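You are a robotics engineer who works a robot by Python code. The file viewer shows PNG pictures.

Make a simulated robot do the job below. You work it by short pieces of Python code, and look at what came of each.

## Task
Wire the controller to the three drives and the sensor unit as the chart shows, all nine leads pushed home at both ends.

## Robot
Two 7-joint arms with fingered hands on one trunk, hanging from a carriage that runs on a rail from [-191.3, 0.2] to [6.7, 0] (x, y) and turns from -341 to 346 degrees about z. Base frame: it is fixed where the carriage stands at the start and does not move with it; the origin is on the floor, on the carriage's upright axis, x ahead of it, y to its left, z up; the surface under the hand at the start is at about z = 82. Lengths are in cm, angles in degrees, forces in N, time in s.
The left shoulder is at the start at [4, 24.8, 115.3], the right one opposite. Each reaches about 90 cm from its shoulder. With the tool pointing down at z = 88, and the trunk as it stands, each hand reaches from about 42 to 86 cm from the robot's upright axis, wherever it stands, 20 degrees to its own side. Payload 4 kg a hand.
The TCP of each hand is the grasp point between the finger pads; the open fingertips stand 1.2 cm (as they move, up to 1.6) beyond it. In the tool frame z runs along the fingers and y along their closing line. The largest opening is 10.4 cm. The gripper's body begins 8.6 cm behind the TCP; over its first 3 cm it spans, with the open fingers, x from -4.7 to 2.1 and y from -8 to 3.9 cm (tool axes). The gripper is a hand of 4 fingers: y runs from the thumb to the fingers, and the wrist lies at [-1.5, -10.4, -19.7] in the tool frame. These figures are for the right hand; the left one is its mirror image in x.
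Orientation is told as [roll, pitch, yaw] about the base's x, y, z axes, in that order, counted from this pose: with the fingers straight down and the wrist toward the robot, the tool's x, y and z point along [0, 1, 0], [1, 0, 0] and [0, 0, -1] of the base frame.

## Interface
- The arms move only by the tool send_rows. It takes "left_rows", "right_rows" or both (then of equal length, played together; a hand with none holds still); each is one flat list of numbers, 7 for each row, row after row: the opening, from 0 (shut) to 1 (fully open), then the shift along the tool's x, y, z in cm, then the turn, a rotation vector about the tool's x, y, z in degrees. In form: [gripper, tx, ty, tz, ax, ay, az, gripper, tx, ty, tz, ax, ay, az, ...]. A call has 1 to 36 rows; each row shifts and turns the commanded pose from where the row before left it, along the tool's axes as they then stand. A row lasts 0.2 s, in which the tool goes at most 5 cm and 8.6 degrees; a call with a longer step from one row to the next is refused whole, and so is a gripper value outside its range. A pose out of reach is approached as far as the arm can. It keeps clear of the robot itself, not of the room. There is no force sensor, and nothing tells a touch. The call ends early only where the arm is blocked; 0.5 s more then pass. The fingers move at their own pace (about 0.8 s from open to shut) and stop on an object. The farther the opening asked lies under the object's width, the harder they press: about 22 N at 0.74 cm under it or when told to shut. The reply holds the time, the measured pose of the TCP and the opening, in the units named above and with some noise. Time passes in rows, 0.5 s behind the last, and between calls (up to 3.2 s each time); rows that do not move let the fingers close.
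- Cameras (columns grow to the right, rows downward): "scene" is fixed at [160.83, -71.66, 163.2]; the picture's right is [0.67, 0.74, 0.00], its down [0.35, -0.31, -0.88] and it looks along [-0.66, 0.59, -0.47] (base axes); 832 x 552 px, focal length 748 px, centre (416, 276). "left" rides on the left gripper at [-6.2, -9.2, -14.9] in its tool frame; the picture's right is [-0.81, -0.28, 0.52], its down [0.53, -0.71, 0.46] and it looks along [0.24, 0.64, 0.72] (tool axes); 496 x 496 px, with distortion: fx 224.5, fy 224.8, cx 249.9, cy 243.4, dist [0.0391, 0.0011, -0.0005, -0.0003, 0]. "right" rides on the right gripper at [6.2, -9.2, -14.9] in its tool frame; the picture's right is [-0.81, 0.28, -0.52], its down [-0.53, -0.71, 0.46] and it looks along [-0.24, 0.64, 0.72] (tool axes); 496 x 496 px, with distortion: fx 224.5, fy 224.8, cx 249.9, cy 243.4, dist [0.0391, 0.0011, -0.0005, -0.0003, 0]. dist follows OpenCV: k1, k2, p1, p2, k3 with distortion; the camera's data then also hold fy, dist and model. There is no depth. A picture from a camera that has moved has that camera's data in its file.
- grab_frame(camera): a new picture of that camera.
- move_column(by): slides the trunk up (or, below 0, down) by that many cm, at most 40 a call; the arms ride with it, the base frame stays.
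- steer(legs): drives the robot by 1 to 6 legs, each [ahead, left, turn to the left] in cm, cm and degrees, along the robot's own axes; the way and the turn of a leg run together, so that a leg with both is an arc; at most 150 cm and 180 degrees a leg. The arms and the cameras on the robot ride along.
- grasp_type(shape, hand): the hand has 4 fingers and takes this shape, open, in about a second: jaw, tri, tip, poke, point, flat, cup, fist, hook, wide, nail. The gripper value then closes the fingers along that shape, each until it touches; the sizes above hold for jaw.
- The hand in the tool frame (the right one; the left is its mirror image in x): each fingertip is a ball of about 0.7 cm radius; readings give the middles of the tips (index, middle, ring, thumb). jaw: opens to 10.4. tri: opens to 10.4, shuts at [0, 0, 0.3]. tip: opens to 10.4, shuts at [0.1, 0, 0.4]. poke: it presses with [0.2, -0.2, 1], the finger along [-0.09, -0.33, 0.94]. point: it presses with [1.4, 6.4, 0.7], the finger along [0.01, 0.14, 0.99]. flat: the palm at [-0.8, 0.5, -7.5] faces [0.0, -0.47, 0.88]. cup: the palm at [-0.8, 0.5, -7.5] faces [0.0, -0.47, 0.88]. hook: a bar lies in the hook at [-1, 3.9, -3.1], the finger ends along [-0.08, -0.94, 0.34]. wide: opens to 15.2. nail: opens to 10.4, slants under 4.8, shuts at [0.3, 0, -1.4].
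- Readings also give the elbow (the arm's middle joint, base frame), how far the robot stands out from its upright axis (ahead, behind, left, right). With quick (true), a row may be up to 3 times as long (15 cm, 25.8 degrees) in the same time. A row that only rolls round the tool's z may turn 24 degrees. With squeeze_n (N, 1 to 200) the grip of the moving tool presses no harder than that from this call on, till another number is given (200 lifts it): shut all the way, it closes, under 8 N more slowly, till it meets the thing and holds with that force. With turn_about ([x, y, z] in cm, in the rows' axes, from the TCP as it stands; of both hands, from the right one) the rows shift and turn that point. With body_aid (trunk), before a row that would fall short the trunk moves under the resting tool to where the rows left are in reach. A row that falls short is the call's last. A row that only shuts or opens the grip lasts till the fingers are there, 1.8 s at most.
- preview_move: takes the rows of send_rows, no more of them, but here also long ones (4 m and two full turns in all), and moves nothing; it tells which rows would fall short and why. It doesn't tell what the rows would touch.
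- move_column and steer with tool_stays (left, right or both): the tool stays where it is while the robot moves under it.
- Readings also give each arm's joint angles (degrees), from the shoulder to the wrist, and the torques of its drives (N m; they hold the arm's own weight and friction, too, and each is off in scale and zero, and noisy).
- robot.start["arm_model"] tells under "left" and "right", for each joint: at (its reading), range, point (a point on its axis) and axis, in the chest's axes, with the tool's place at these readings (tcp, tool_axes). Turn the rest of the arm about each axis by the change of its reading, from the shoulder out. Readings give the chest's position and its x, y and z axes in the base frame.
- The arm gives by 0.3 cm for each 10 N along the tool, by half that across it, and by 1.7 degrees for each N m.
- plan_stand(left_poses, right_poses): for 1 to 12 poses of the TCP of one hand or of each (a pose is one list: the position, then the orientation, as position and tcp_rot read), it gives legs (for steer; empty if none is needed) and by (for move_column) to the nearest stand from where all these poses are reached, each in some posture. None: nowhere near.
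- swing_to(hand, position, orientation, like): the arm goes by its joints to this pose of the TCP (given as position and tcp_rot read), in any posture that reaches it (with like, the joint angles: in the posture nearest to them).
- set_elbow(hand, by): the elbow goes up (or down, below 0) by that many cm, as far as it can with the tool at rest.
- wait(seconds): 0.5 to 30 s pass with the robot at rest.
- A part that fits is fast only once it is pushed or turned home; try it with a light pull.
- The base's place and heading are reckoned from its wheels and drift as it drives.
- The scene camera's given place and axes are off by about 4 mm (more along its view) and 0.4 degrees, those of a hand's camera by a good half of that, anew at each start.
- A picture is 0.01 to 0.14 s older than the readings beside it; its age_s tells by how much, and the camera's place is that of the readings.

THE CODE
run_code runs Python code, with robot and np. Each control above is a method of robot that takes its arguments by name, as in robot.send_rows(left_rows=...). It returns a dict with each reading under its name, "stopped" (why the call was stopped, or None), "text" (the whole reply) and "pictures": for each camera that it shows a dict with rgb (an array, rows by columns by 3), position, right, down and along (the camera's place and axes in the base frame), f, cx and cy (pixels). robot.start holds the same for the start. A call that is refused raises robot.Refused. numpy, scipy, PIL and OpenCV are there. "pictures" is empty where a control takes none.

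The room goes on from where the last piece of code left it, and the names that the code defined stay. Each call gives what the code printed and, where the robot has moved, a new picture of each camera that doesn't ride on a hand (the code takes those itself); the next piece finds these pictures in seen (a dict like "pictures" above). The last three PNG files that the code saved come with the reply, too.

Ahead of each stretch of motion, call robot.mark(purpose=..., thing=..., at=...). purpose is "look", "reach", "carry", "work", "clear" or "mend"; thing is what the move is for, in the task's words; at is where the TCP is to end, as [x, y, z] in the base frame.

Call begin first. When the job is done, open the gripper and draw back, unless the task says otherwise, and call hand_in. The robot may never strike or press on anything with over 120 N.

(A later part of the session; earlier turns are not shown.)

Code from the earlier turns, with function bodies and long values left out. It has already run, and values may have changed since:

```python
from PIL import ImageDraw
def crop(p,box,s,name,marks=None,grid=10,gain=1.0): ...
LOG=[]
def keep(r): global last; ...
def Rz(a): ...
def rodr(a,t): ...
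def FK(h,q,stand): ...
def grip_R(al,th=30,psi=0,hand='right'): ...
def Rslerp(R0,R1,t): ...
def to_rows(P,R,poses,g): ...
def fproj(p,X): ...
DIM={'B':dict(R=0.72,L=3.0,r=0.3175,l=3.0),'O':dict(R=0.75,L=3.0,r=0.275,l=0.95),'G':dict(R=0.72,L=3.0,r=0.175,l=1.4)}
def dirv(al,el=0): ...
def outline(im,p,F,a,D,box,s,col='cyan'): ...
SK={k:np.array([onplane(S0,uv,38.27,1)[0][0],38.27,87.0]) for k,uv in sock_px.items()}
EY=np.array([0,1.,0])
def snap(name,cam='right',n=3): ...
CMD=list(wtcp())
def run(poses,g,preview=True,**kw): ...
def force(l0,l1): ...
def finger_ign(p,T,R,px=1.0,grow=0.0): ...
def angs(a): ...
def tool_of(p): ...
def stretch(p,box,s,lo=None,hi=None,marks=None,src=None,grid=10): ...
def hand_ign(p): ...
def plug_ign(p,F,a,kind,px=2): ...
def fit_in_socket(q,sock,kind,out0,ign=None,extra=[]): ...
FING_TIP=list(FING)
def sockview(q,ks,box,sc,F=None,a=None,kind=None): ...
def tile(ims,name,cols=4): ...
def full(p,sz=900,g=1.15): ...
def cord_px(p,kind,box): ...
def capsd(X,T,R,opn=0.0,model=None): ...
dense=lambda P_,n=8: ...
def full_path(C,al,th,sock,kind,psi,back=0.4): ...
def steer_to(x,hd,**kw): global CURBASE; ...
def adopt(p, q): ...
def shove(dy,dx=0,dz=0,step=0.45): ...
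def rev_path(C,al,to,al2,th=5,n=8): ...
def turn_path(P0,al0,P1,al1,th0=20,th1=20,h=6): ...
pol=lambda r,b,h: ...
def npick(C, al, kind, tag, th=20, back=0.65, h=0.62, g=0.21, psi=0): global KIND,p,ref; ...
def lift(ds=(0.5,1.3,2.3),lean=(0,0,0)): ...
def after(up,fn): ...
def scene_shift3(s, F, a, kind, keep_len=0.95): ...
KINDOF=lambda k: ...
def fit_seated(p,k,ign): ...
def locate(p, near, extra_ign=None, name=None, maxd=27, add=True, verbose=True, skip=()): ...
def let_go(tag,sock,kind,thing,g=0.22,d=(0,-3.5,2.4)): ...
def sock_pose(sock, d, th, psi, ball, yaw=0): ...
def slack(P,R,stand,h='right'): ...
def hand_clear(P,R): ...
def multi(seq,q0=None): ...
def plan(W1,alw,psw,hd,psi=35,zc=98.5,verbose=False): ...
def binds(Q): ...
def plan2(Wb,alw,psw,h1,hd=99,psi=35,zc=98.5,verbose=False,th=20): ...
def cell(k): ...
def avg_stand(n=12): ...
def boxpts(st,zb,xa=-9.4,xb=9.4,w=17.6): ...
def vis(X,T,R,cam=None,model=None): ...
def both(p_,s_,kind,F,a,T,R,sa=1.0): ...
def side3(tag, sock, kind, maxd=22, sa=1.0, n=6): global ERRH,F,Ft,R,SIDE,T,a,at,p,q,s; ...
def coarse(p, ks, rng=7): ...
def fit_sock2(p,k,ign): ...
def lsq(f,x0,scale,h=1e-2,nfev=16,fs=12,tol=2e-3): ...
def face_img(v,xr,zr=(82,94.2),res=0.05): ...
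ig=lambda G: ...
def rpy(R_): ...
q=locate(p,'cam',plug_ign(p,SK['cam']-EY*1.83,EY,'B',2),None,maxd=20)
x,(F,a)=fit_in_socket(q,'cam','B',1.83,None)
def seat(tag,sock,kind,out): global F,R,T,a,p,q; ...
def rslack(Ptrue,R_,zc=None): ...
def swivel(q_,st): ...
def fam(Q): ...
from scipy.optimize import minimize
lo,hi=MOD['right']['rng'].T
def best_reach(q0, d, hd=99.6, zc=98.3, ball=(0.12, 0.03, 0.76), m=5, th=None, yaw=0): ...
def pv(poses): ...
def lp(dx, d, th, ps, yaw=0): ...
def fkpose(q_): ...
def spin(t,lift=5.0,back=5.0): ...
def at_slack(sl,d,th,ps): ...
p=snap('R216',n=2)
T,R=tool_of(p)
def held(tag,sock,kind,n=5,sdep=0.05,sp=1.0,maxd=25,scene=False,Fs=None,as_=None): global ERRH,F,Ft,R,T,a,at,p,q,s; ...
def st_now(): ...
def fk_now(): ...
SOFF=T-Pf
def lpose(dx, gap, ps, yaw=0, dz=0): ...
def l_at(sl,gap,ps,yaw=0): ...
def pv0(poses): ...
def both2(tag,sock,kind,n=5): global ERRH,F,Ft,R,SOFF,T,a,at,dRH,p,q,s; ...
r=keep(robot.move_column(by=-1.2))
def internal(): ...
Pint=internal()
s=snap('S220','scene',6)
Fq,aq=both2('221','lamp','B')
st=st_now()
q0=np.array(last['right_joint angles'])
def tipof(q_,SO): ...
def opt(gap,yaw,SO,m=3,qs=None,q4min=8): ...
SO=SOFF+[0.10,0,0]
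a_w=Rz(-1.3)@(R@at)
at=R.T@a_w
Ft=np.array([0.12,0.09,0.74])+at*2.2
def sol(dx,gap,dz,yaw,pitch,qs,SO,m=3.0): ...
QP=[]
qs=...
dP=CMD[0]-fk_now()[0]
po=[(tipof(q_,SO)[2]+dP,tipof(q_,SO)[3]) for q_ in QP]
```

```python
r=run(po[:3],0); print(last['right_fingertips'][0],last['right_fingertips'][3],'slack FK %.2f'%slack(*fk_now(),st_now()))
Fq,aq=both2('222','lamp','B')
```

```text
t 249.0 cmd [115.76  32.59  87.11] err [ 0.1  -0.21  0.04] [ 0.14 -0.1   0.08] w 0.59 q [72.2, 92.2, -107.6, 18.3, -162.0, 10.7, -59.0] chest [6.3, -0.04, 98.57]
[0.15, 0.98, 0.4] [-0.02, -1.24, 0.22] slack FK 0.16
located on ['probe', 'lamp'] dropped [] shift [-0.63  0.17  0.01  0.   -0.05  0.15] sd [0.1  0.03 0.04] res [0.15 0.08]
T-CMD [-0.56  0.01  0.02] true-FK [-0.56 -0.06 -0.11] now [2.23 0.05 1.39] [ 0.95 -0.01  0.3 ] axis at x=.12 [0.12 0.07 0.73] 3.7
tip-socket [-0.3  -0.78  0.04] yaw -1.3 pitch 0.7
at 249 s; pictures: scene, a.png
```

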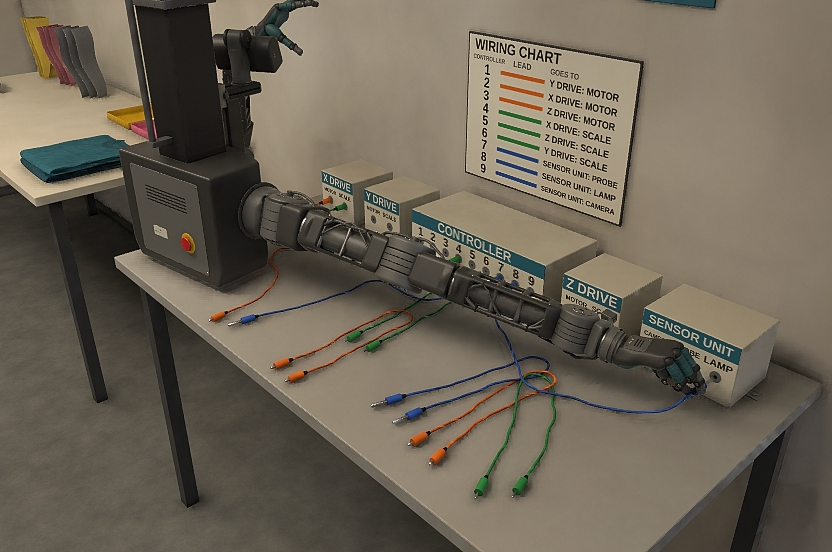

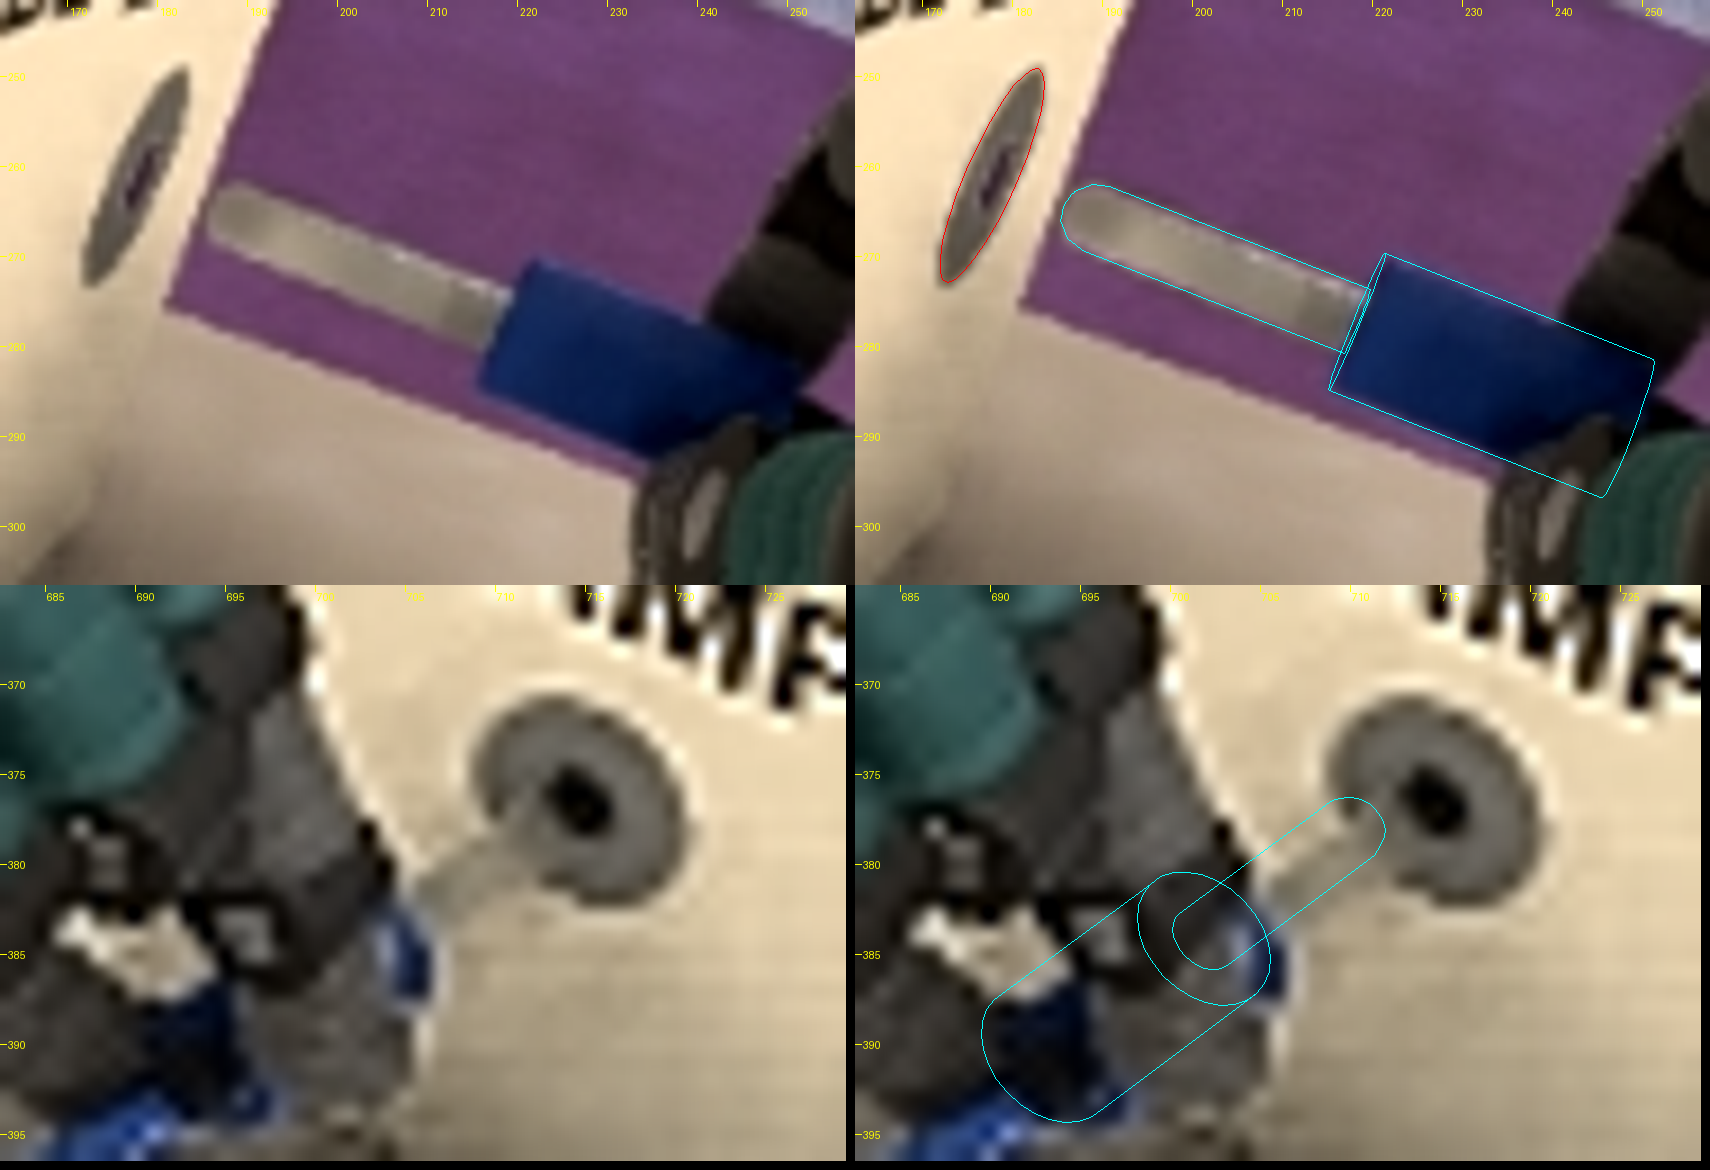

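```python
los=(F-q['position'])/np.linalg.norm(F-q['position']); Ft,at=Fq.copy(),aq.copy(); SO=SOFF+los*0.3; st=st_now(); q0=np.array(last['right_joint angles']); print(los,tipof(q0,SO)[0]-SK['lamp'],angs(tipof(q0,SO)[1]))
qs=q0.copy(); QP=[]
for dx,gap,dz,yaw,pitch in ((0,0.35,0,1.5,0.5),(0,0.0,0,1.5,0.5),(0,-0.25,0,1.6,0.5),(0,-0.5,0,1.8,0.5),(0,-0.75,0,2.0,0.5),(0,-1.0,0,2.3,0.5)):
    qs,ok=sol(dx,gap,dz,yaw,pitch,qs,SO); QP.append(qs); t_,a_,P_,A_=tipof(qs,SO); print(gap,ok,qs.round(0),'psi %.1f slack %.2f'%(np.degrees(np.arcsin(A_[2,1])),slack(P_,A_,st)))
dP=CMD[0]-fk_now()[0]; dRc=CMD[1]@fk_now()[1].T
po=[(tipof(q_,SO)[2]+dP,dRc@tipof(q_,SO)[3]) for q_ in QP]; print(dP,pv0(po))
ref=dict(last); r=run(po[:4],0); print('F',force(ref,last)[0],last['right_fingertips'][0],last['right_fingertips'][3],'slack FK %.2f'%slack(*fk_now(),st_now()))
Fq,aq=both2('223','lamp','B')
```

```text
[ 0.96  0.03 -0.28] [-0.01 -0.77 -0.04] [88.68  0.65]
0.35 True [  71.   91. -109.   16. -161.   10.  -58.] psi 45.0 slack 0.09
0.0 True [  69.   89. -110.   14. -161.   10.  -55.] psi 45.5 slack 0.03
-0.25 True [  67.   88. -112.   12. -161.    9.  -52.] psi 46.1 slack 0.00
-0.5 True [  65.   86. -115.   10. -161.    9.  -47.] psi 47.0 slack 0.00
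-0.75 True [  66.   84. -126.    8. -161.   10.  -37.] psi 48.5 slack 0.01
-1.0 True [  66.   83. -134.    8. -161.   11.  -29.] psi 50.0 slack 0.01
[ 0.   -0.07 -0.12] every row is in reach
t 250.4 cmd [115.71  33.87  87.14] err [ 0.03 -0.1  -0.05] [0.24 0.13 0.19] w 0.59 q [68.4, 87.7, -111.3, 12.7, -163.9, 10.8, -50.2] chest [6.27, -0.04, 98.34]
F [ 1.23  1.38 -0.74] [0.15, 0.98, 0.4] [-0.02, -1.24, 0.22] slack FK 0.01
located on ['cam', 'probe'] dropped [] shift [-0.62  0.18 -0.03 -0.   -0.01 -0.08] sd [0.04 0.02 0.02] res [0.04 0.02]
T-CMD [-0.53  0.08 -0.  ] true-FK [-0.5   0.07 -0.02] now [2.2  0.07 1.39] [ 0.95 -0.01  0.3 ] axis at x=.12 [0.12 0.09 0.73] 3.9
tip-socket [-0.21  0.53  0.06] yaw -2.2 pitch 0.4
at 250 s; pictures: scene, a.png
```

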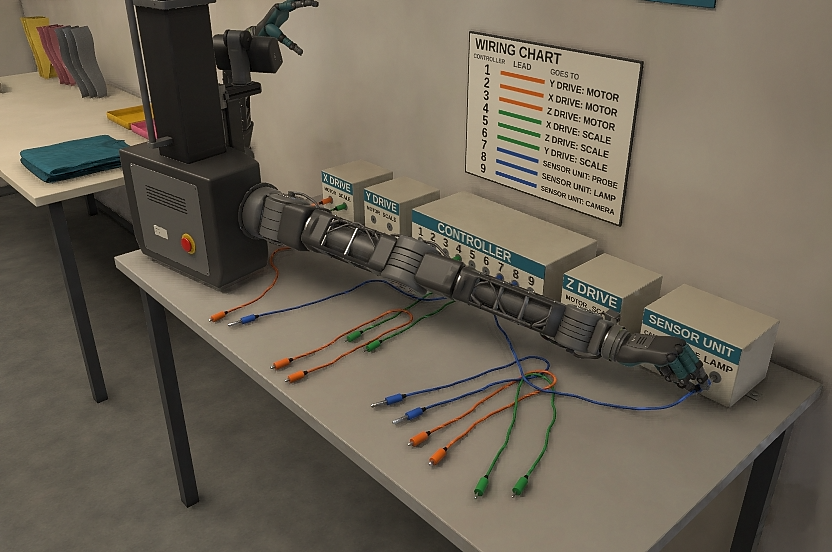

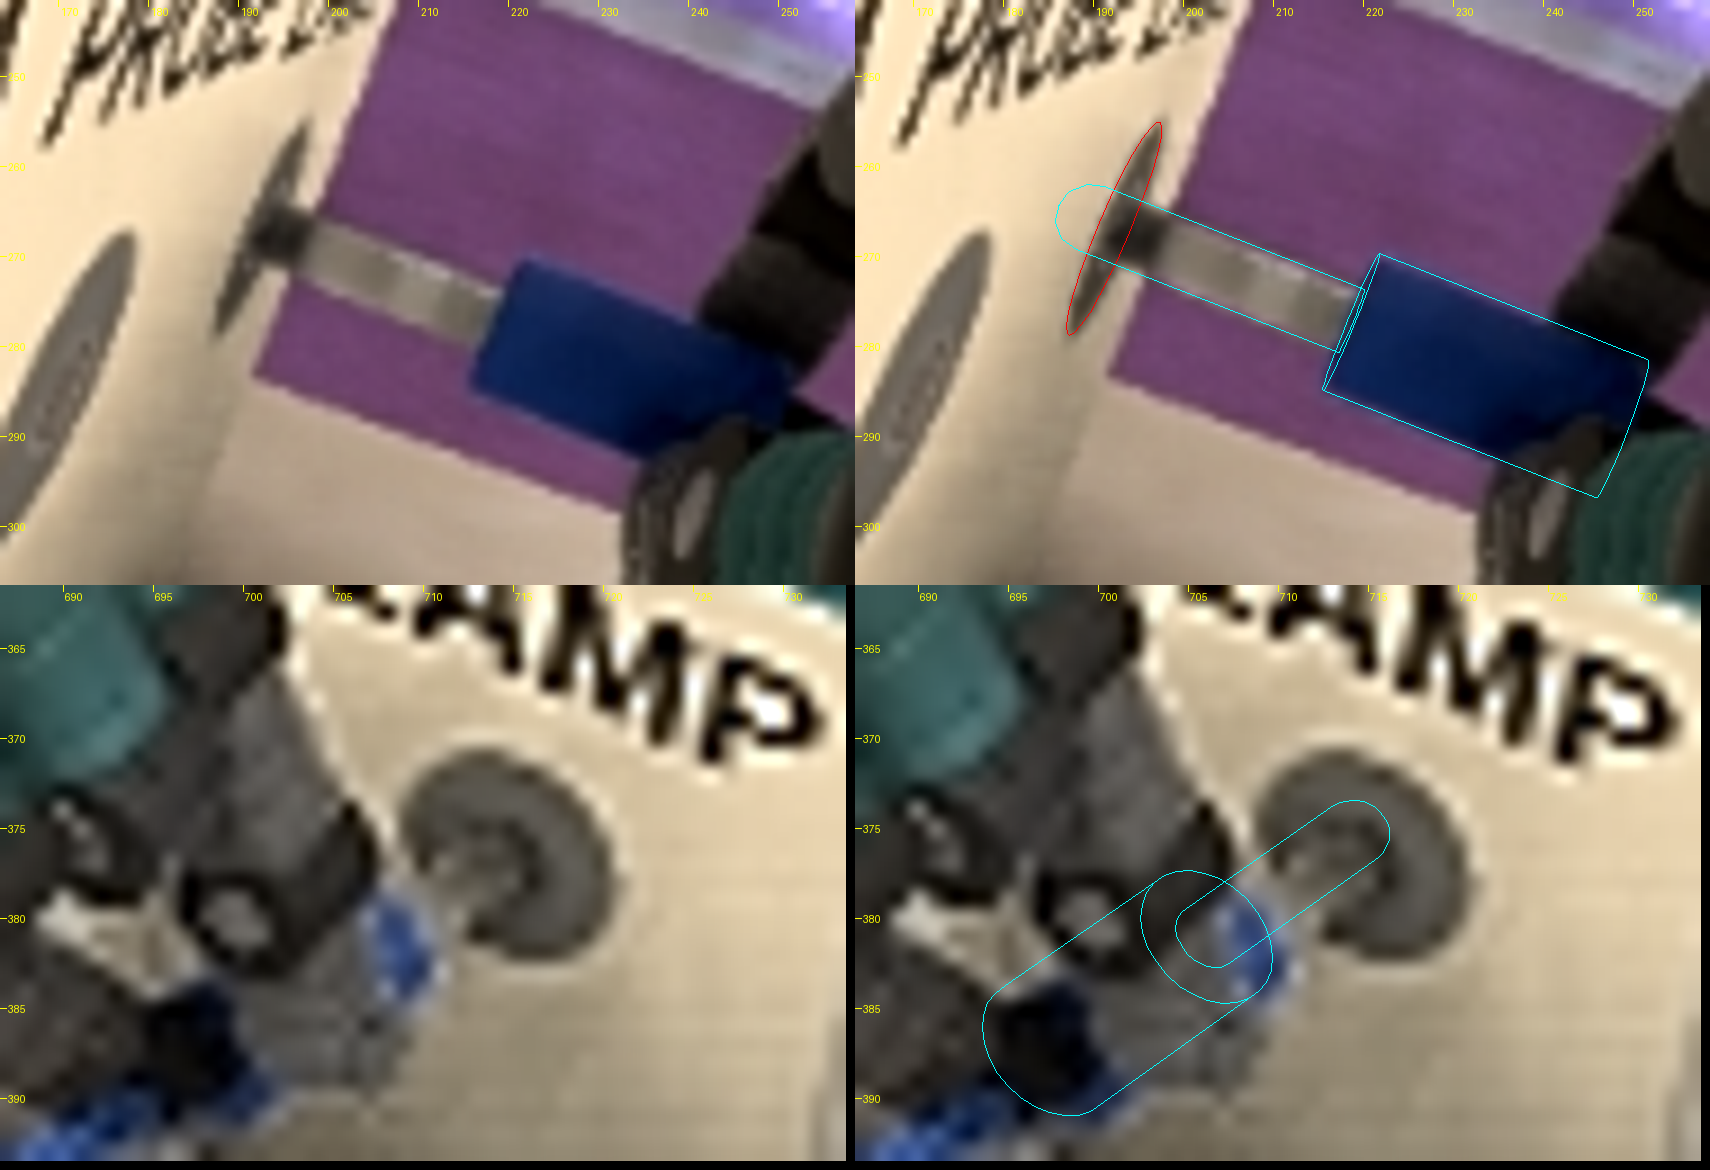

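```python
print('lens',q['position'])
qs=QP[-1]; q2,ok=sol(0,-1.12,0,2.5,0.5,qs,SO); print(ok,q2.round(0)); P_,A_=tipof(q2,SO)[2:]; print('lens at the end',P_+SO+A_@np.array([6.2,-9.2,-14.9]))
po2=po[4:]+([(P_+dP,dRc@A_)] if ok else []); print(pv0(po2))
r=run(po2,0); print('F',force(ref,last)[0],last['right_fingertips'][0],last['right_fingertips'][3],'slack FK %.2f'%slack(*fk_now(),st_now()))
Fq,aq=both2('224','lamp','B'); print('lens',q['position'])
```

```text
lens [96.88 36.13 91.48]
True [  67.   83. -137.    8. -161.   13.  -27.]
lens at the end [97.17 36.87 90.07]
every row is in reach
t 251.5 cmd [115.62  34.5   87.11] err [ 0.14 -0.41  0.22] [ 0.2  -0.08 -0.  ] w 0.57 q [54.2, 81.7, -115.5, 3.9, -164.9, 10.7, -32.0] chest [6.41, -0.07, 98.49]
F [37.95 14.72 -4.66] [0.15, 0.98, 0.4] [-0.09, -1.18, 0.31] slack FK 0.11
located on ['cam', 'probe'] dropped [] shift [-0.84  0.21  0.2   0.01 -0.04  0.09] sd [0.07 0.02 0.03] res [0.15 0.18]
T-CMD [-0.8  -0.18  0.35] true-FK [-0.88 -0.08  0.14] now [ 2.13 -0.02  1.37] [ 0.95 -0.05  0.3 ] axis at x=.12 [0.12 0.08 0.74] 3.6
tip-socket [-0.64  0.82  0.26] yaw -1.2 pitch -1.4
lens [96.26 36.66 90.45]
at 251 s; pictures: scene, a.png
```

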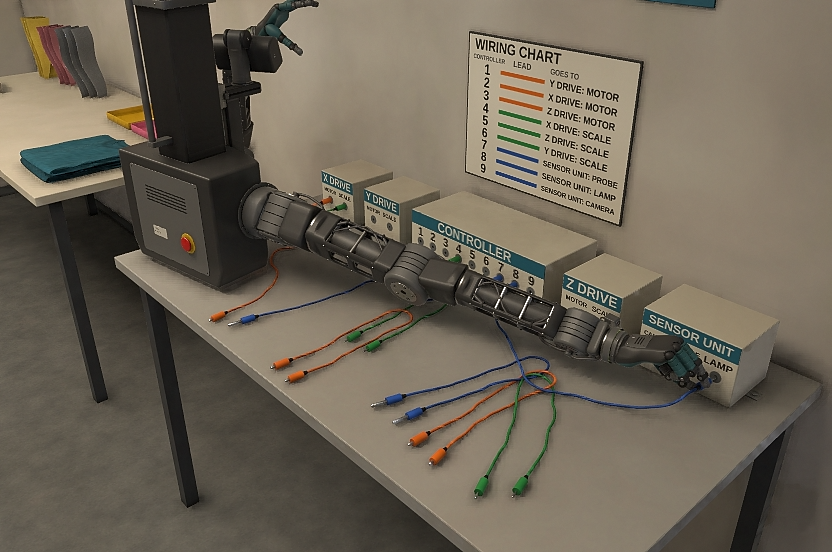

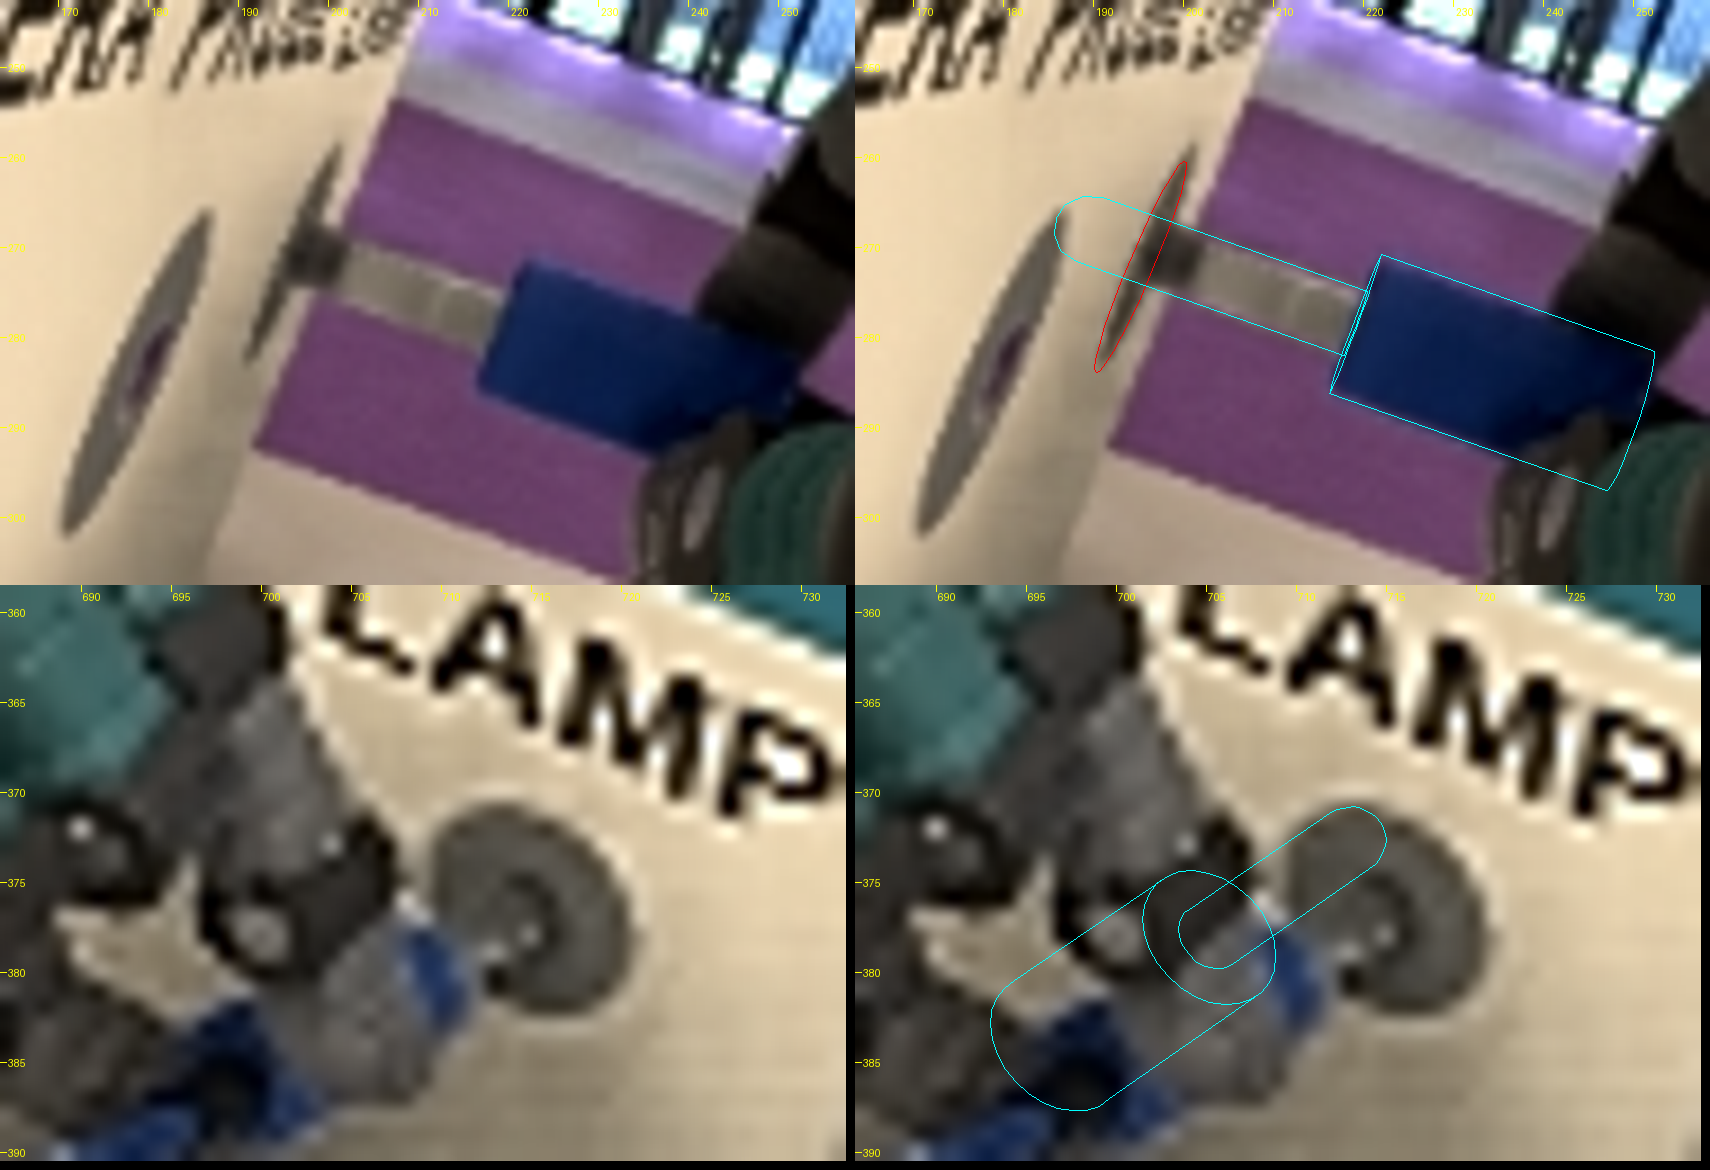

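```python
def lamp_state(out0,extra=True):
    # the pin is in the socket: slide the hand pose along its line of sight till the scene agrees, then fit out, yaw and pitch
    global q,T,R,F,a
    k='lamp'; hi_=hand_ign(p); pi_=plug_ign(p,SK[k]-EY*out0,EY,'B',2); obs=[]
    for kk in ('cam','probe','lamp'):
        try:
            x,e=fit_sock2(q,kk,lambda G:hi_(G)|pi_(G)); print(kk,x.round(2),round(e,1),fproj(q,SK[kk])[0].round(2))
        except Exception as ex: print(kk,ex)
lamp_state(2.1)
print(ref['right_joint torques'],last['right_joint torques'],[l['right_joint torques'] for l in LOG[-3:-1]])
print('internal',internal(),'CMD',CMD[0],'FK',fk_now()[0])
lens=q['position']+(F-q['position'])/np.linalg.norm(F-q['position'])*0.7; m=fproj(s,[lens,[95.9,38.85,lens[2]],[94,38.85,lens[2]]])
tile([crop(s,(570,295,650,365),11,None,marks=m,gain=1.8),full(p,770)],'a.png',2)
```

```text
cam [134.   316.86] 12.1 [133.2  320.61]
probe [178.69 284.59] 5.7 [178.12 285.51]
lamp [196.25 270.53] 5.7 [195.39 272.  ]
[-0.03, 7.36, 1.74, -5.79, -0.05, 0.13, 0.12] [2.38, 11.29, 0.0, -6.83, -0.08, 0.03, 0.18] [[-0.03, 7.36, 1.74, -5.79, -0.05, 0.13, 0.12], [0.67, 8.52, 1.56, -6.22, -0.08, 0.39, 0.11]]
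internal [115.59  34.5   87.14] CMD [115.62  34.5   87.11] FK [115.7   34.4   87.32]
at 251 s; pictures: scene, a.png
```

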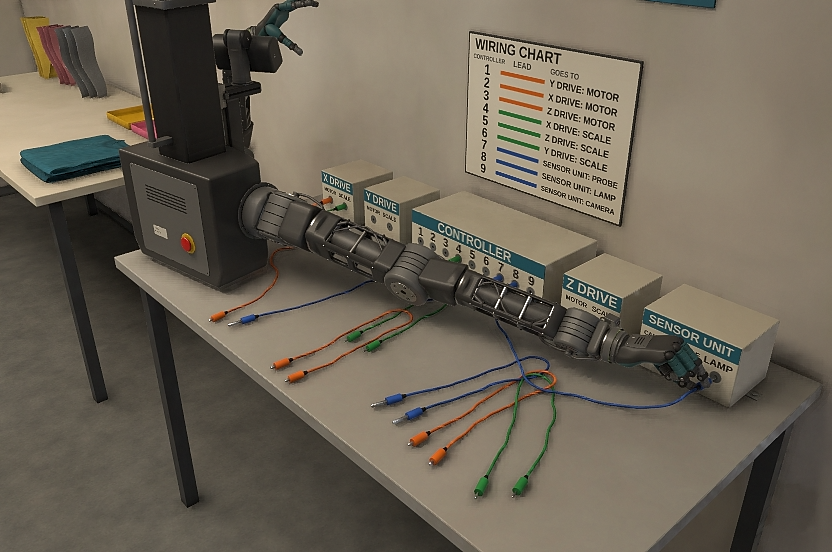

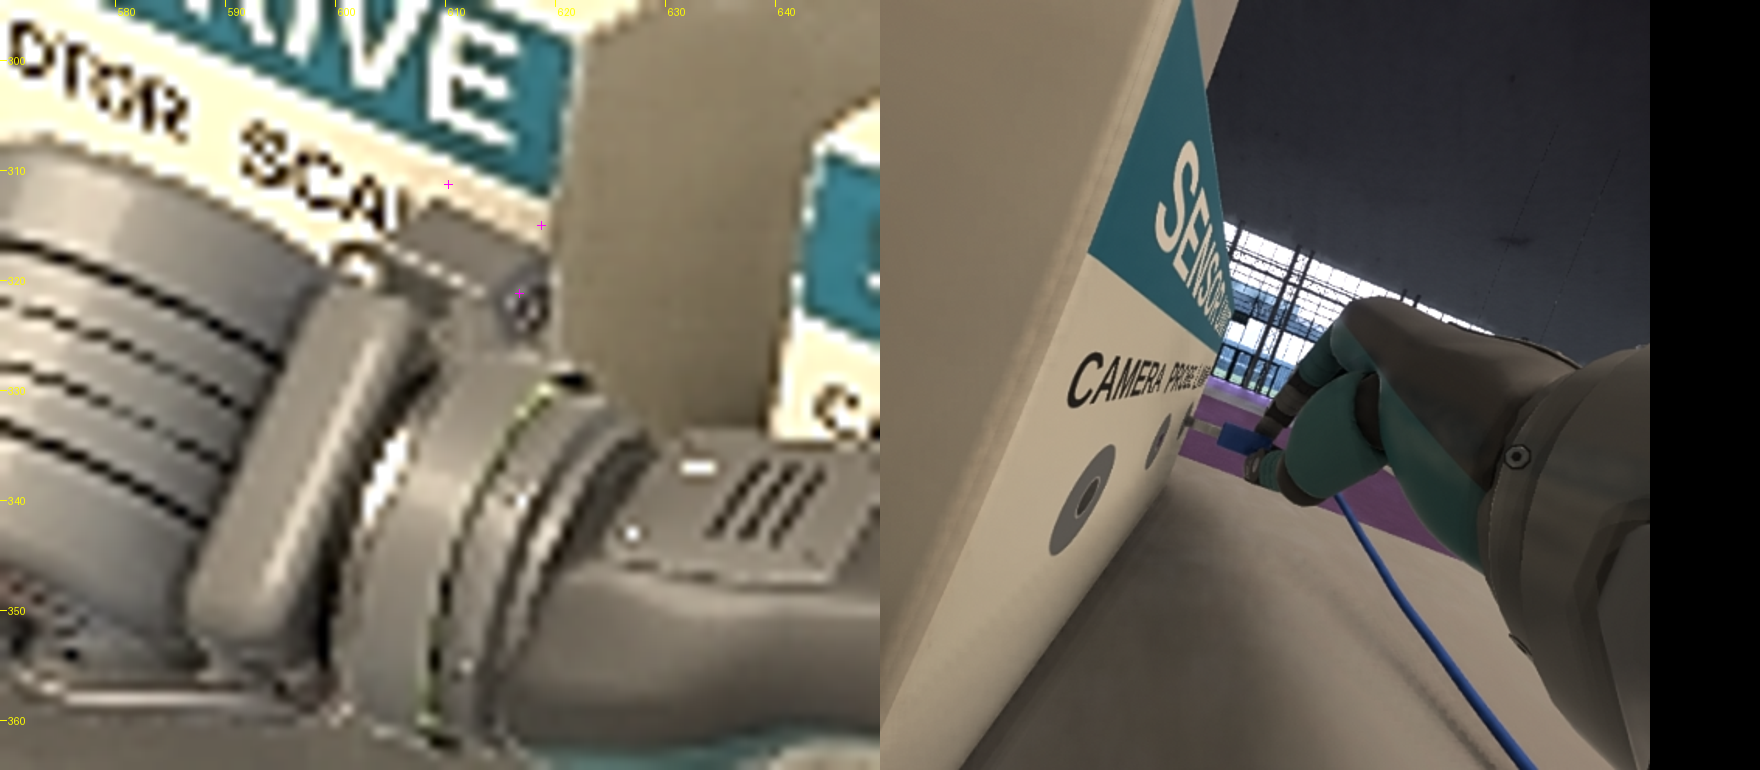

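```python
st=st_now(); Pf,Af=fk_now(); aw=Af@at; mouth=Pf+Af@(Ft+at*2.08)
for yw in (0.6,1.0,1.4):
    M=Rz(-yw)@rodr(np.array([1.,0,0]),np.radians(1.0)); P1=mouth+M@(CMD[0]+aw*0.22-mouth); R1=M@CMD[1]; print(yw,P1-CMD[0],'slack %.2f'%slack(P1,R1,st),'now %.2f'%slack(*CMD,st))
M=Rz(-1.0)@rodr(np.array([1.,0,0]),np.radians(1.0)); P1=mouth+M@(CMD[0]+aw*0.22-mouth); R1=M@CMD[1]
ref=dict(last); r=run([((CMD[0]+P1)/2,Rslerp(CMD[1],R1,0.5)),(P1,R1)],0); print(np.array(last['right_joint torques'])-ref['right_joint torques'],last['right_fingertips'][0],last['right_fingertips'][3],'FK',fk_now()[0])
def locate_scene(p,s,sock,kind,out0):
    # hand pose from the rings in view, then slid along the line of sight until the held or seated plug stands in the socket
    q=locate(p,sock,plug_ign(p,SK[sock]-EY*out0,EY,kind,2),None,maxd=7); return q
p=snap('R225',n=5); s=snap('S225','scene',12); q=locate_scene(p,s,'lamp','B',1.85); T,R=tool_of(q); print('T-FK',T-fk_now()[0])
x,(F,a)=fit_in_socket(q,'lamp','B',1.85,finger_ign(q,T,R,1.0,-0.05)); print(x,R.T@(F-T))
c=np.round(fproj(q,F)[0]); box=(c[0]-45,c[1]-35,c[0]+45,c[1]+30); c2=np.round(fproj(s,F)[0]); b2=(c2[0]-22,c2[1]-16,c2[0]+23,c2[1]+16); im2=stretch(s,b2,18,grid=5); outline(im2,s,F,a,DIM['B'],b2,18)
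tile([sockview(q,['lamp'],box,9,F,a,'B'),im2],'a.png',2)
```

```text
0.6 [-0.03  0.23 -0.07] slack 0.08 now 0.13
1.0 [-0.06  0.23 -0.07] slack 0.10 now 0.13
1.4 [-0.09  0.24 -0.07] slack 0.12 now 0.13
t 252.1 cmd [115.55  34.73  87.03] err [ 0.2  -0.61  0.38] [ 0.06 -0.26 -0.12] w 0.57 q [55.2, 81.5, -114.7, 4.2, -162.7, 12.4, -35.1] chest [6.43, -0.1, 98.49]
[-0.07 -2.15  0.3   1.04  0.   -0.42 -0.05] [0.15, 0.98, 0.4] [-0.09, -1.18, 0.31] FK [115.73  34.41  87.4 ]
located on ['probe', 'lamp'] dropped [] shift [ 0.14  0.17 -0.22 -0.01  0.07 -0.19] sd [0.14 0.01 0.03] res [0.19 0.11]
T-FK [ 0.11  0.12 -0.3 ]
[ 1.91  0.6  -1.16] [ 2.21 -0.23  1.08]
at 252 s; pictures: scene, a.png
```

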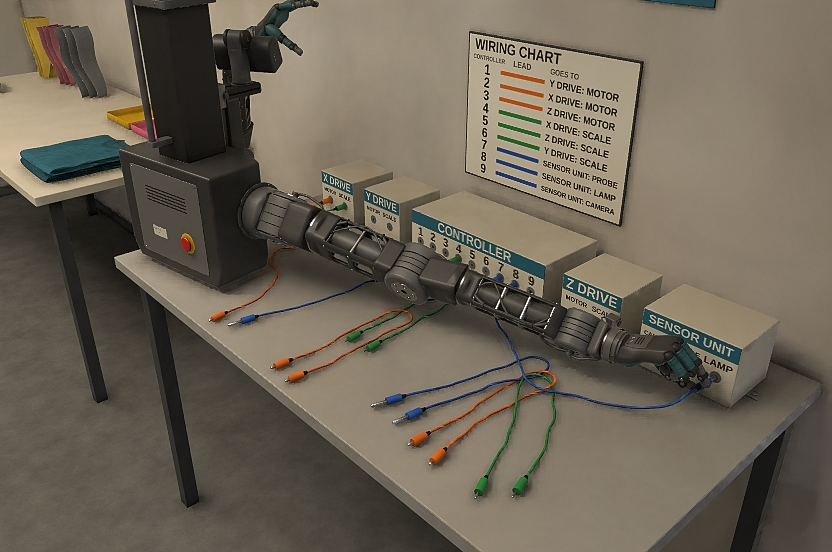

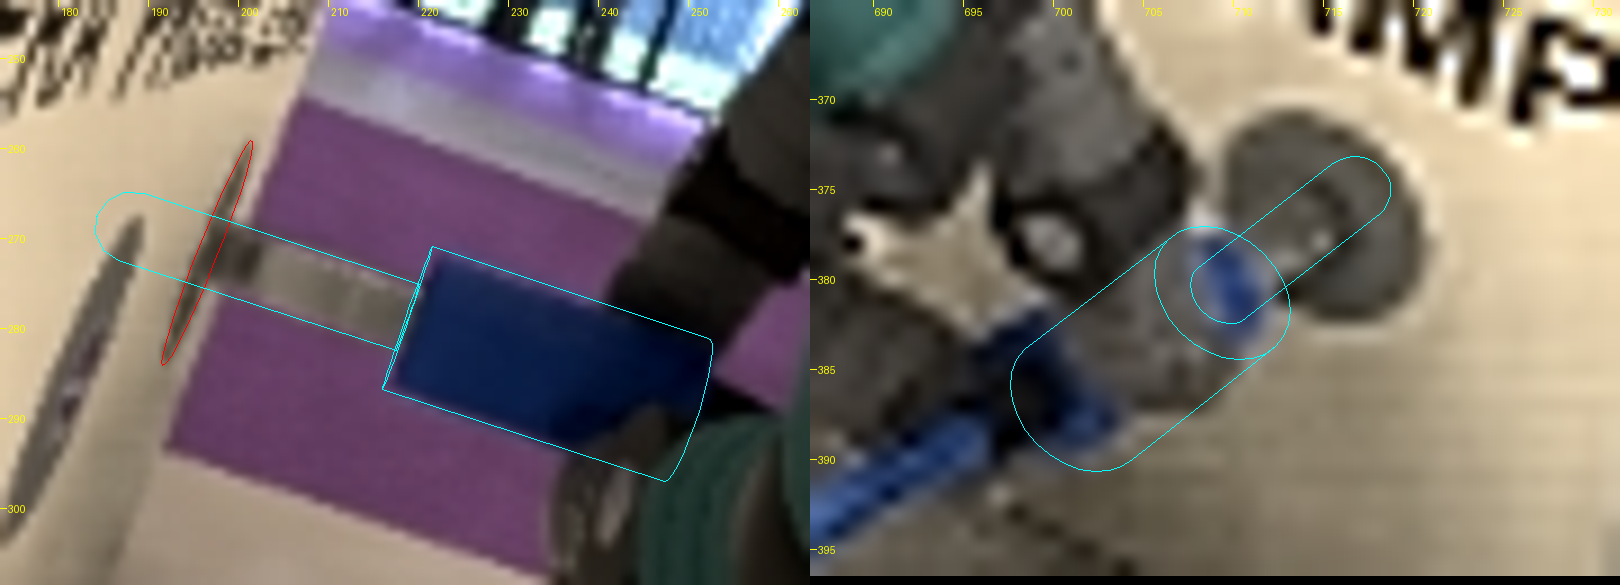

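```python
SO=np.array([-0.33,0.08,-0.05]); PB=np.array([1.4,6.3,0.0]); st=st_now()
def ppose(d,up_,ps=30,th=17,dx=0.0):
    R_=grip_R(90,th,ps); return SK['lamp']+[dx,-d,up_]-R_@PB-SO,R_
Pe,Re=ppose(6.3,2.6); print(Pe,'slack',slack(Pe,Re,st),slack(*ppose(3.3,0.9),st))
Pf,Af=fk_now(); B0=Pf+Af@np.array([0.12,0,0.73]); ps0=np.degrees(np.arcsin(Af[2,1])); print(ps0)
def about(back,dps,dy=0,dz=0):
    R_=rodr(EY,np.radians(dps))@CMD[1]; return B0-R_@np.array([0.12,0,0.73+back])+[0,dy,dz],R_
way=[(Pf,CMD[1]),about(0.25,4),about(0.8,9),about(1.7,14,-0.3,0.0)]
Pm,Rm=way[-1]; way+=[(Pm+(Pe-Pm)*t,Rslerp(Rm,Re,t)) for t in (0.4,0.8,1.0)]
print([round(float(slack(*x,st)),2) for x in way],[round(float(np.degrees(np.arcsin(x[1][2,1])))) for x in way])
print(robot.preview_move(right_rows=to_rows(CMD[0],CMD[1],way,0.2))['text'])
print(robot.preview_move(right_rows=to_rows(CMD[0],CMD[1],way+[ppose(6.0,0.85),ppose(3.0,0.9)],0.2))['text'])
```

```text
[111.23  31.14  85.87] slack 3.1469746644363426 2.276745145292878
51.08946829158363
[0.1, 0.16, 0.19, 0.23, 1.47, 2.61, 3.15] [51, 47, 42, 37, 34, 31, 30]
right hand would fall short: row 5, 6, 7 (row 5: joint 4 at its end (1 is at the shoulder); short by 1.9 cm and 3.0 degrees; another posture of the arm reaches the last pose; with body_aid the robot looks for a place from which the rows are in reach)
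right fingertips at the last pose, as now bent (base frame): [[112.2, 31.4, 86.1], [108.2, 28.6, 90.4], [108.1, 26.7, 90.5], [110.3, 31.1, 85.0]]
right hand would fall short: row 5, 6, 7, 9 (row 5: joint 4 at its end (1 is at the shoulder); short by 1.9 cm and 3.0 degrees; another posture of the arm reaches the last pose; with body_aid the robot looks for a place from which the rows are in reach)
right fingertips at the last pose, as now bent (base frame): [[112.2, 34.7, 84.4], [108.2, 31.9, 88.7], [108.1, 30.0, 88.8], [110.3, 34.4, 83.3]]
at 252 s; pictures: scene
```

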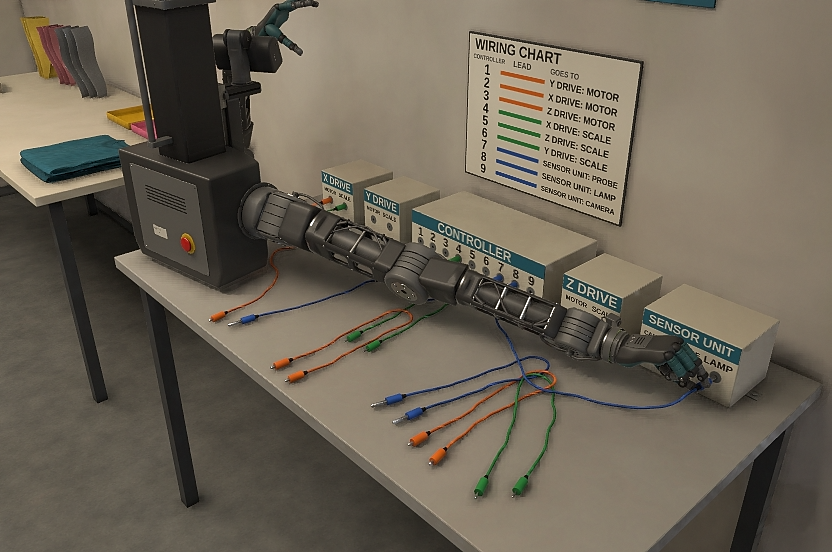

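```python
def with_slack(P_,R_,sl):
    S_=FK('right',np.array(last['right_joint angles']),st)[2][1]; d=(P_+R_@np.array([-1.5,-10.43,-19.73])-S_); d/=np.linalg.norm(d); return P_+d*(slack(P_,R_,st)-sl),R_
def pvg(poses,g=0.2): return robot.preview_move(right_rows=to_rows(CMD[0],CMD[1],poses,g))['text'].split('\n')[0][:150]
for sl in (0.03,0,-0.04,-0.08,-0.15,-0.25):
    for nxt in (0.1,0.5):
        w=[(Pf,CMD[1]),about(0.25,4),about(0.8,9),about(1.7,14,-0.3,0.0)]; w[2]=with_slack(*w[2],sl/2+0.05); w[3]=with_slack(*w[3],sl); Pm,Rm=w[-1]
        w.append(with_slack(*about(2.3,17,-0.6),sl)); w.append(with_slack(*about(2.6,18,-0.9),nxt)); Pm,Rm=w[-1]; w+=[(Pm+(Pe-Pm)*t,Rslerp(Rm,Re,t)) for t in (0.5,1.0)]
        print(sl,nxt,pvg(w))
```

```text
0.03 0.1 every row is in reach
0.03 0.5 every row is in reach
0 0.1 every row is in reach
0 0.5 every row is in reach
-0.04 0.1 every row is in reach
-0.04 0.5 every row is in reach
-0.08 0.1 every row is in reach
-0.08 0.5 every row is in reach
-0.15 0.1 every row is in reach
-0.15 0.5 every row is in reach
-0.25 0.1 right hand would fall short: row 4 (row 4: the arm is stretched; short by 0.4 cm and 3.0 degrees; another posture of the arm reaches the last pose; wi
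-0.25 0.5 right hand would fall short: row 4 (row 4: the arm is stretched; short by 0.4 cm and 3.0 degrees; another posture of the arm reaches the last pose; wi
at 252 s; pictures: scene
```

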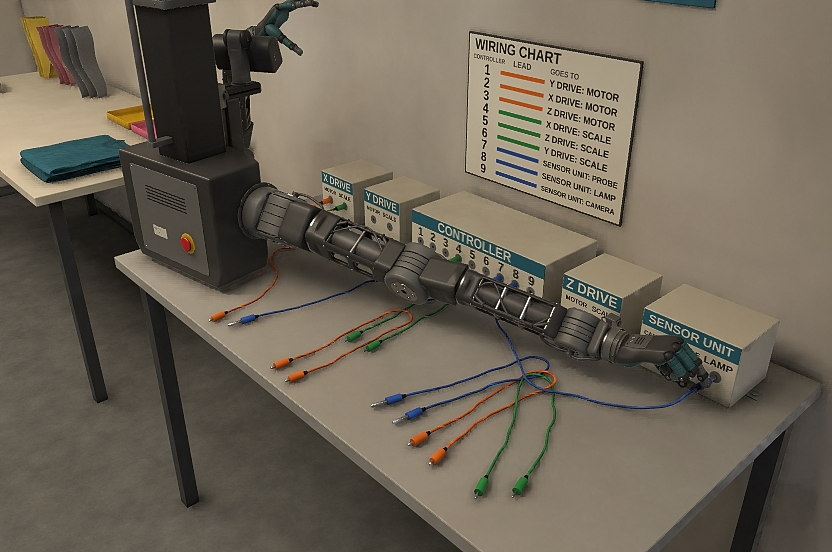

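```python
robot.mark(purpose='clear',thing='blue plug resting in the lamp socket, change to the pointing finger',at=[float(v) for v in Pe])
w=[about(0.25,4),with_slack(*about(0.8,9),0.03),with_slack(*about(1.7,14,-0.3),-0.04),with_slack(*about(2.3,17,-0.6),-0.04),with_slack(*about(2.6,18,-0.9),0.15)]
r=keep(robot.send_rows(right_rows=[0.21,0,0,0,0,0,0])); print(r['time'],r['right_fingertips'][0],r['right_fingertips'][3],r['right_joint angles'],fk_now()[0])
Pm,Rm=w[-1]; rest=[(Pm+(Pe-Pm)*t,Rslerp(Rm,Re,t)) for t in (0.5,1.0)]; print(pvg(w+rest,0.21))
r=run(w,0.21)
def lampview(tag,out0,fing=True,maxd=14):
    global p,s,q,T,R,F,a,SO
    p=snap('R'+tag,n=5); s=snap('S'+tag,'scene',12); q=locate(p,'lamp',plug_ign(p,SK['lamp']-EY*out0,EY,'B',2),None,maxd=maxd); T,R=tool_of(q); print('T-FK',T-fk_now()[0])
    fi=finger_ign(q,T,R,1.0,-0.05) if fing else None; si=finger_ign(s,T,R,1.0,0.1) if fing else None
    x,(F,a)=fit_in_socket(q,'lamp','B',out0,fi,extra=[(s,si)]); print('out, yaw, pitch',x)
    c=np.round(fproj(q,F)[0]); box=(c[0]-40,c[1]-38,c[0]+60,c[1]+35); c2=np.round(fproj(s,F)[0]); b2=(c2[0]-30,c2[1]-22,c2[0]+20,c2[1]+15); im2=stretch(s,b2,18,grid=5); outline(im2,s,F,a,DIM['B'],b2,18)
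    tile([sockview(q,['lamp'],box,9,F,a,'B'),im2],'a.png',2); return x
x=lampview('226',2.0)
```

```text
253.6 [-0.01, 1.79, 0.43] [-0.1, -1.94, 0.27] [55.4, 81.3, -114.7, 4.3, -162.8, 12.3, -35.2] [115.44  34.79  87.15]
every row is in reach
t 255.2 cmd [114.54  32.84  89.63] err [-0.02 -0.11 -0.07] [ 0.   -0.07  0.25] w 2.28 q [98.5, 89.2, -94.6, 10.9, -122.7, 21.8, -133.8] chest [6.45, 0.03, 98.66]
located on ['cam', 'probe', 'lamp'] dropped [] shift [-0.44  0.05 -0.    0.   -0.01 -0.04] sd [0.02 0.01 0.02] res [0.03 0.04 0.01]
T-FK [-0.45  0.15  0.06]
out, yaw, pitch [ 2.07 -2.11  1.01]
at 255 s; pictures: scene, a.png
```

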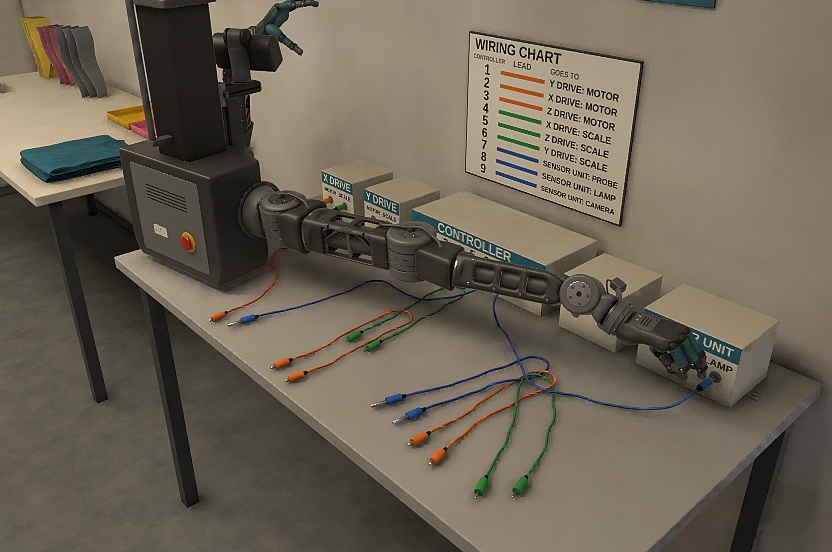

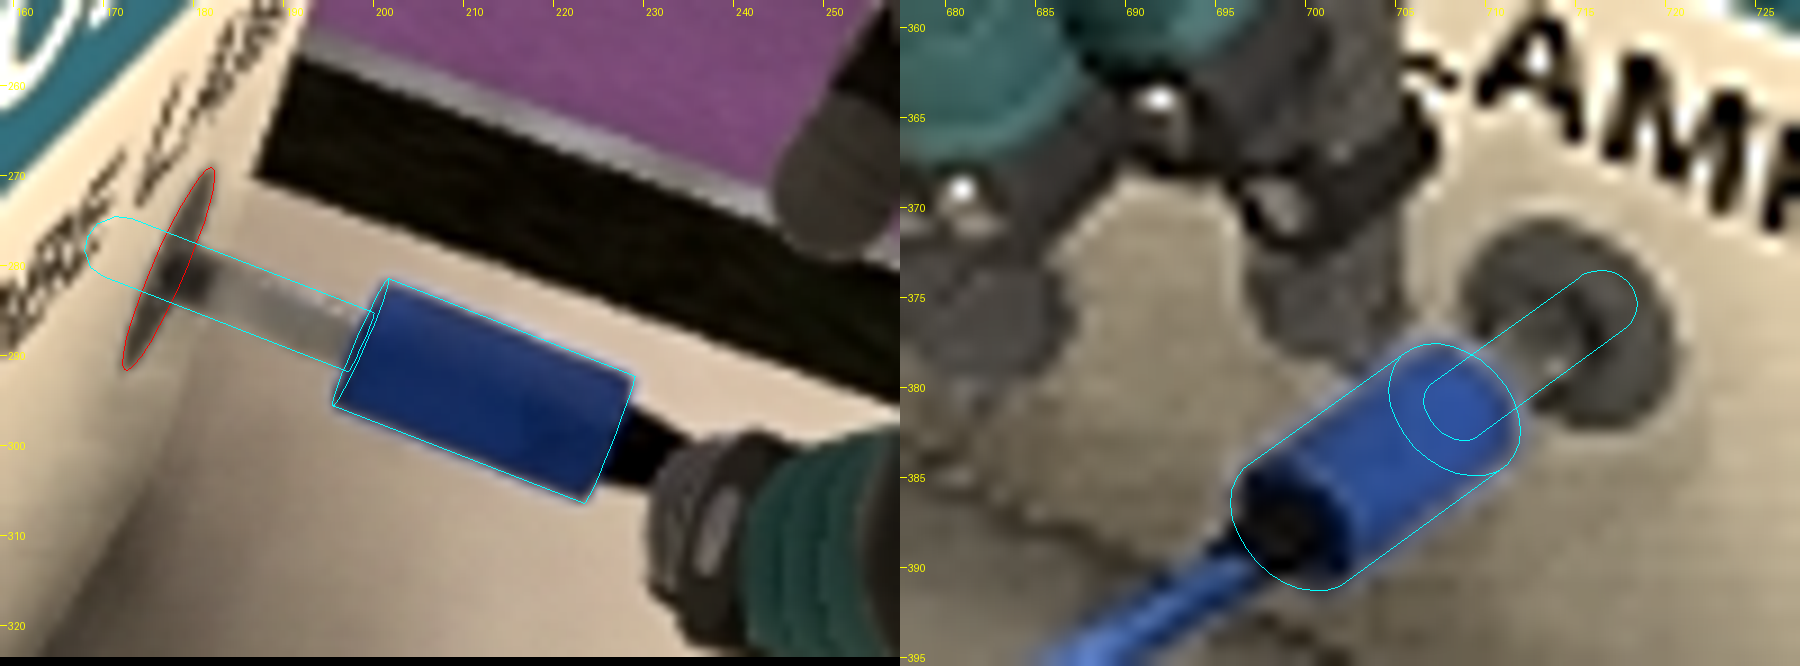

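```python
SO=np.array([-0.4,0.12,0.03]); st=st_now(); Pe,Re=ppose(6.3,2.8,dx=-0.2)
rest=[(CMD[0]+(Pe-CMD[0])*t,Rslerp(CMD[1],Re,t)) for t in (0.2,0.6,1.0)]
r=run(rest,0.21)
if r is not None and last['right_joint angles'][3]>20:
    r=keep(robot.grasp_type(shape='point',hand='right')); print(r['time'],r['right_fingertips'],r['right_gripper_width'])
    tp=np.array(last['right_fingertips'][0]); FING_POINT=[((tp[0],tp[1],tp[2],0.75),(tp[0]-0.1,tp[1]-0.7,tp[2]-4,0.9)),((tp[0]-0.1,tp[1]-0.7,tp[2]-4,0.9),(1.1,3.3,-8,1.2))]*3+FING_TIP[6:]; FING=FING_POINT
    x=lampview('227',2.07,fing=False)
    im=full(q,992); d=ImageDraw.Draw(im)
    for t_ in np.array(last['right_fingertips']):
        u=fproj(q,T+R@t_)[0]*2+1; rr=0.7*224.5/np.linalg.norm(T+R@t_-q['position'])*2; d.ellipse([u[0]-rr,u[1]-rr,u[0]+rr,u[1]+rr],outline='red')
    im.save('b.png')
```

```text
t 256.3 cmd [111.1   31.1   85.99] err [-0.13 -0.05 -0.04] [ 0.09  0.2  -0.16] w 2.28 q [96.5, 109.4, -95.1, 46.1, -137.1, 29.5, -114.9] chest [6.44, 0.05, 98.59]
257.9 [[1.45, 6.74, -0.1], [-0.96, -0.82, -5.18], [-2.53, -0.97, -5.58], [1.87, 3.4, -2.62]] 0.0
located on ['cam', 'probe', 'lamp'] dropped [] shift [-0.42  0.15  0.14  0.01 -0.03  0.07] sd [0.04 0.02 0.03] res [0.07 0.04 0.03]
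T-FK [-0.47 -0.06 -0.13]
out, yaw, pitch [ 2.1  -1.97  1.41]
at 258 s; pictures: scene, a.png, b.png
```

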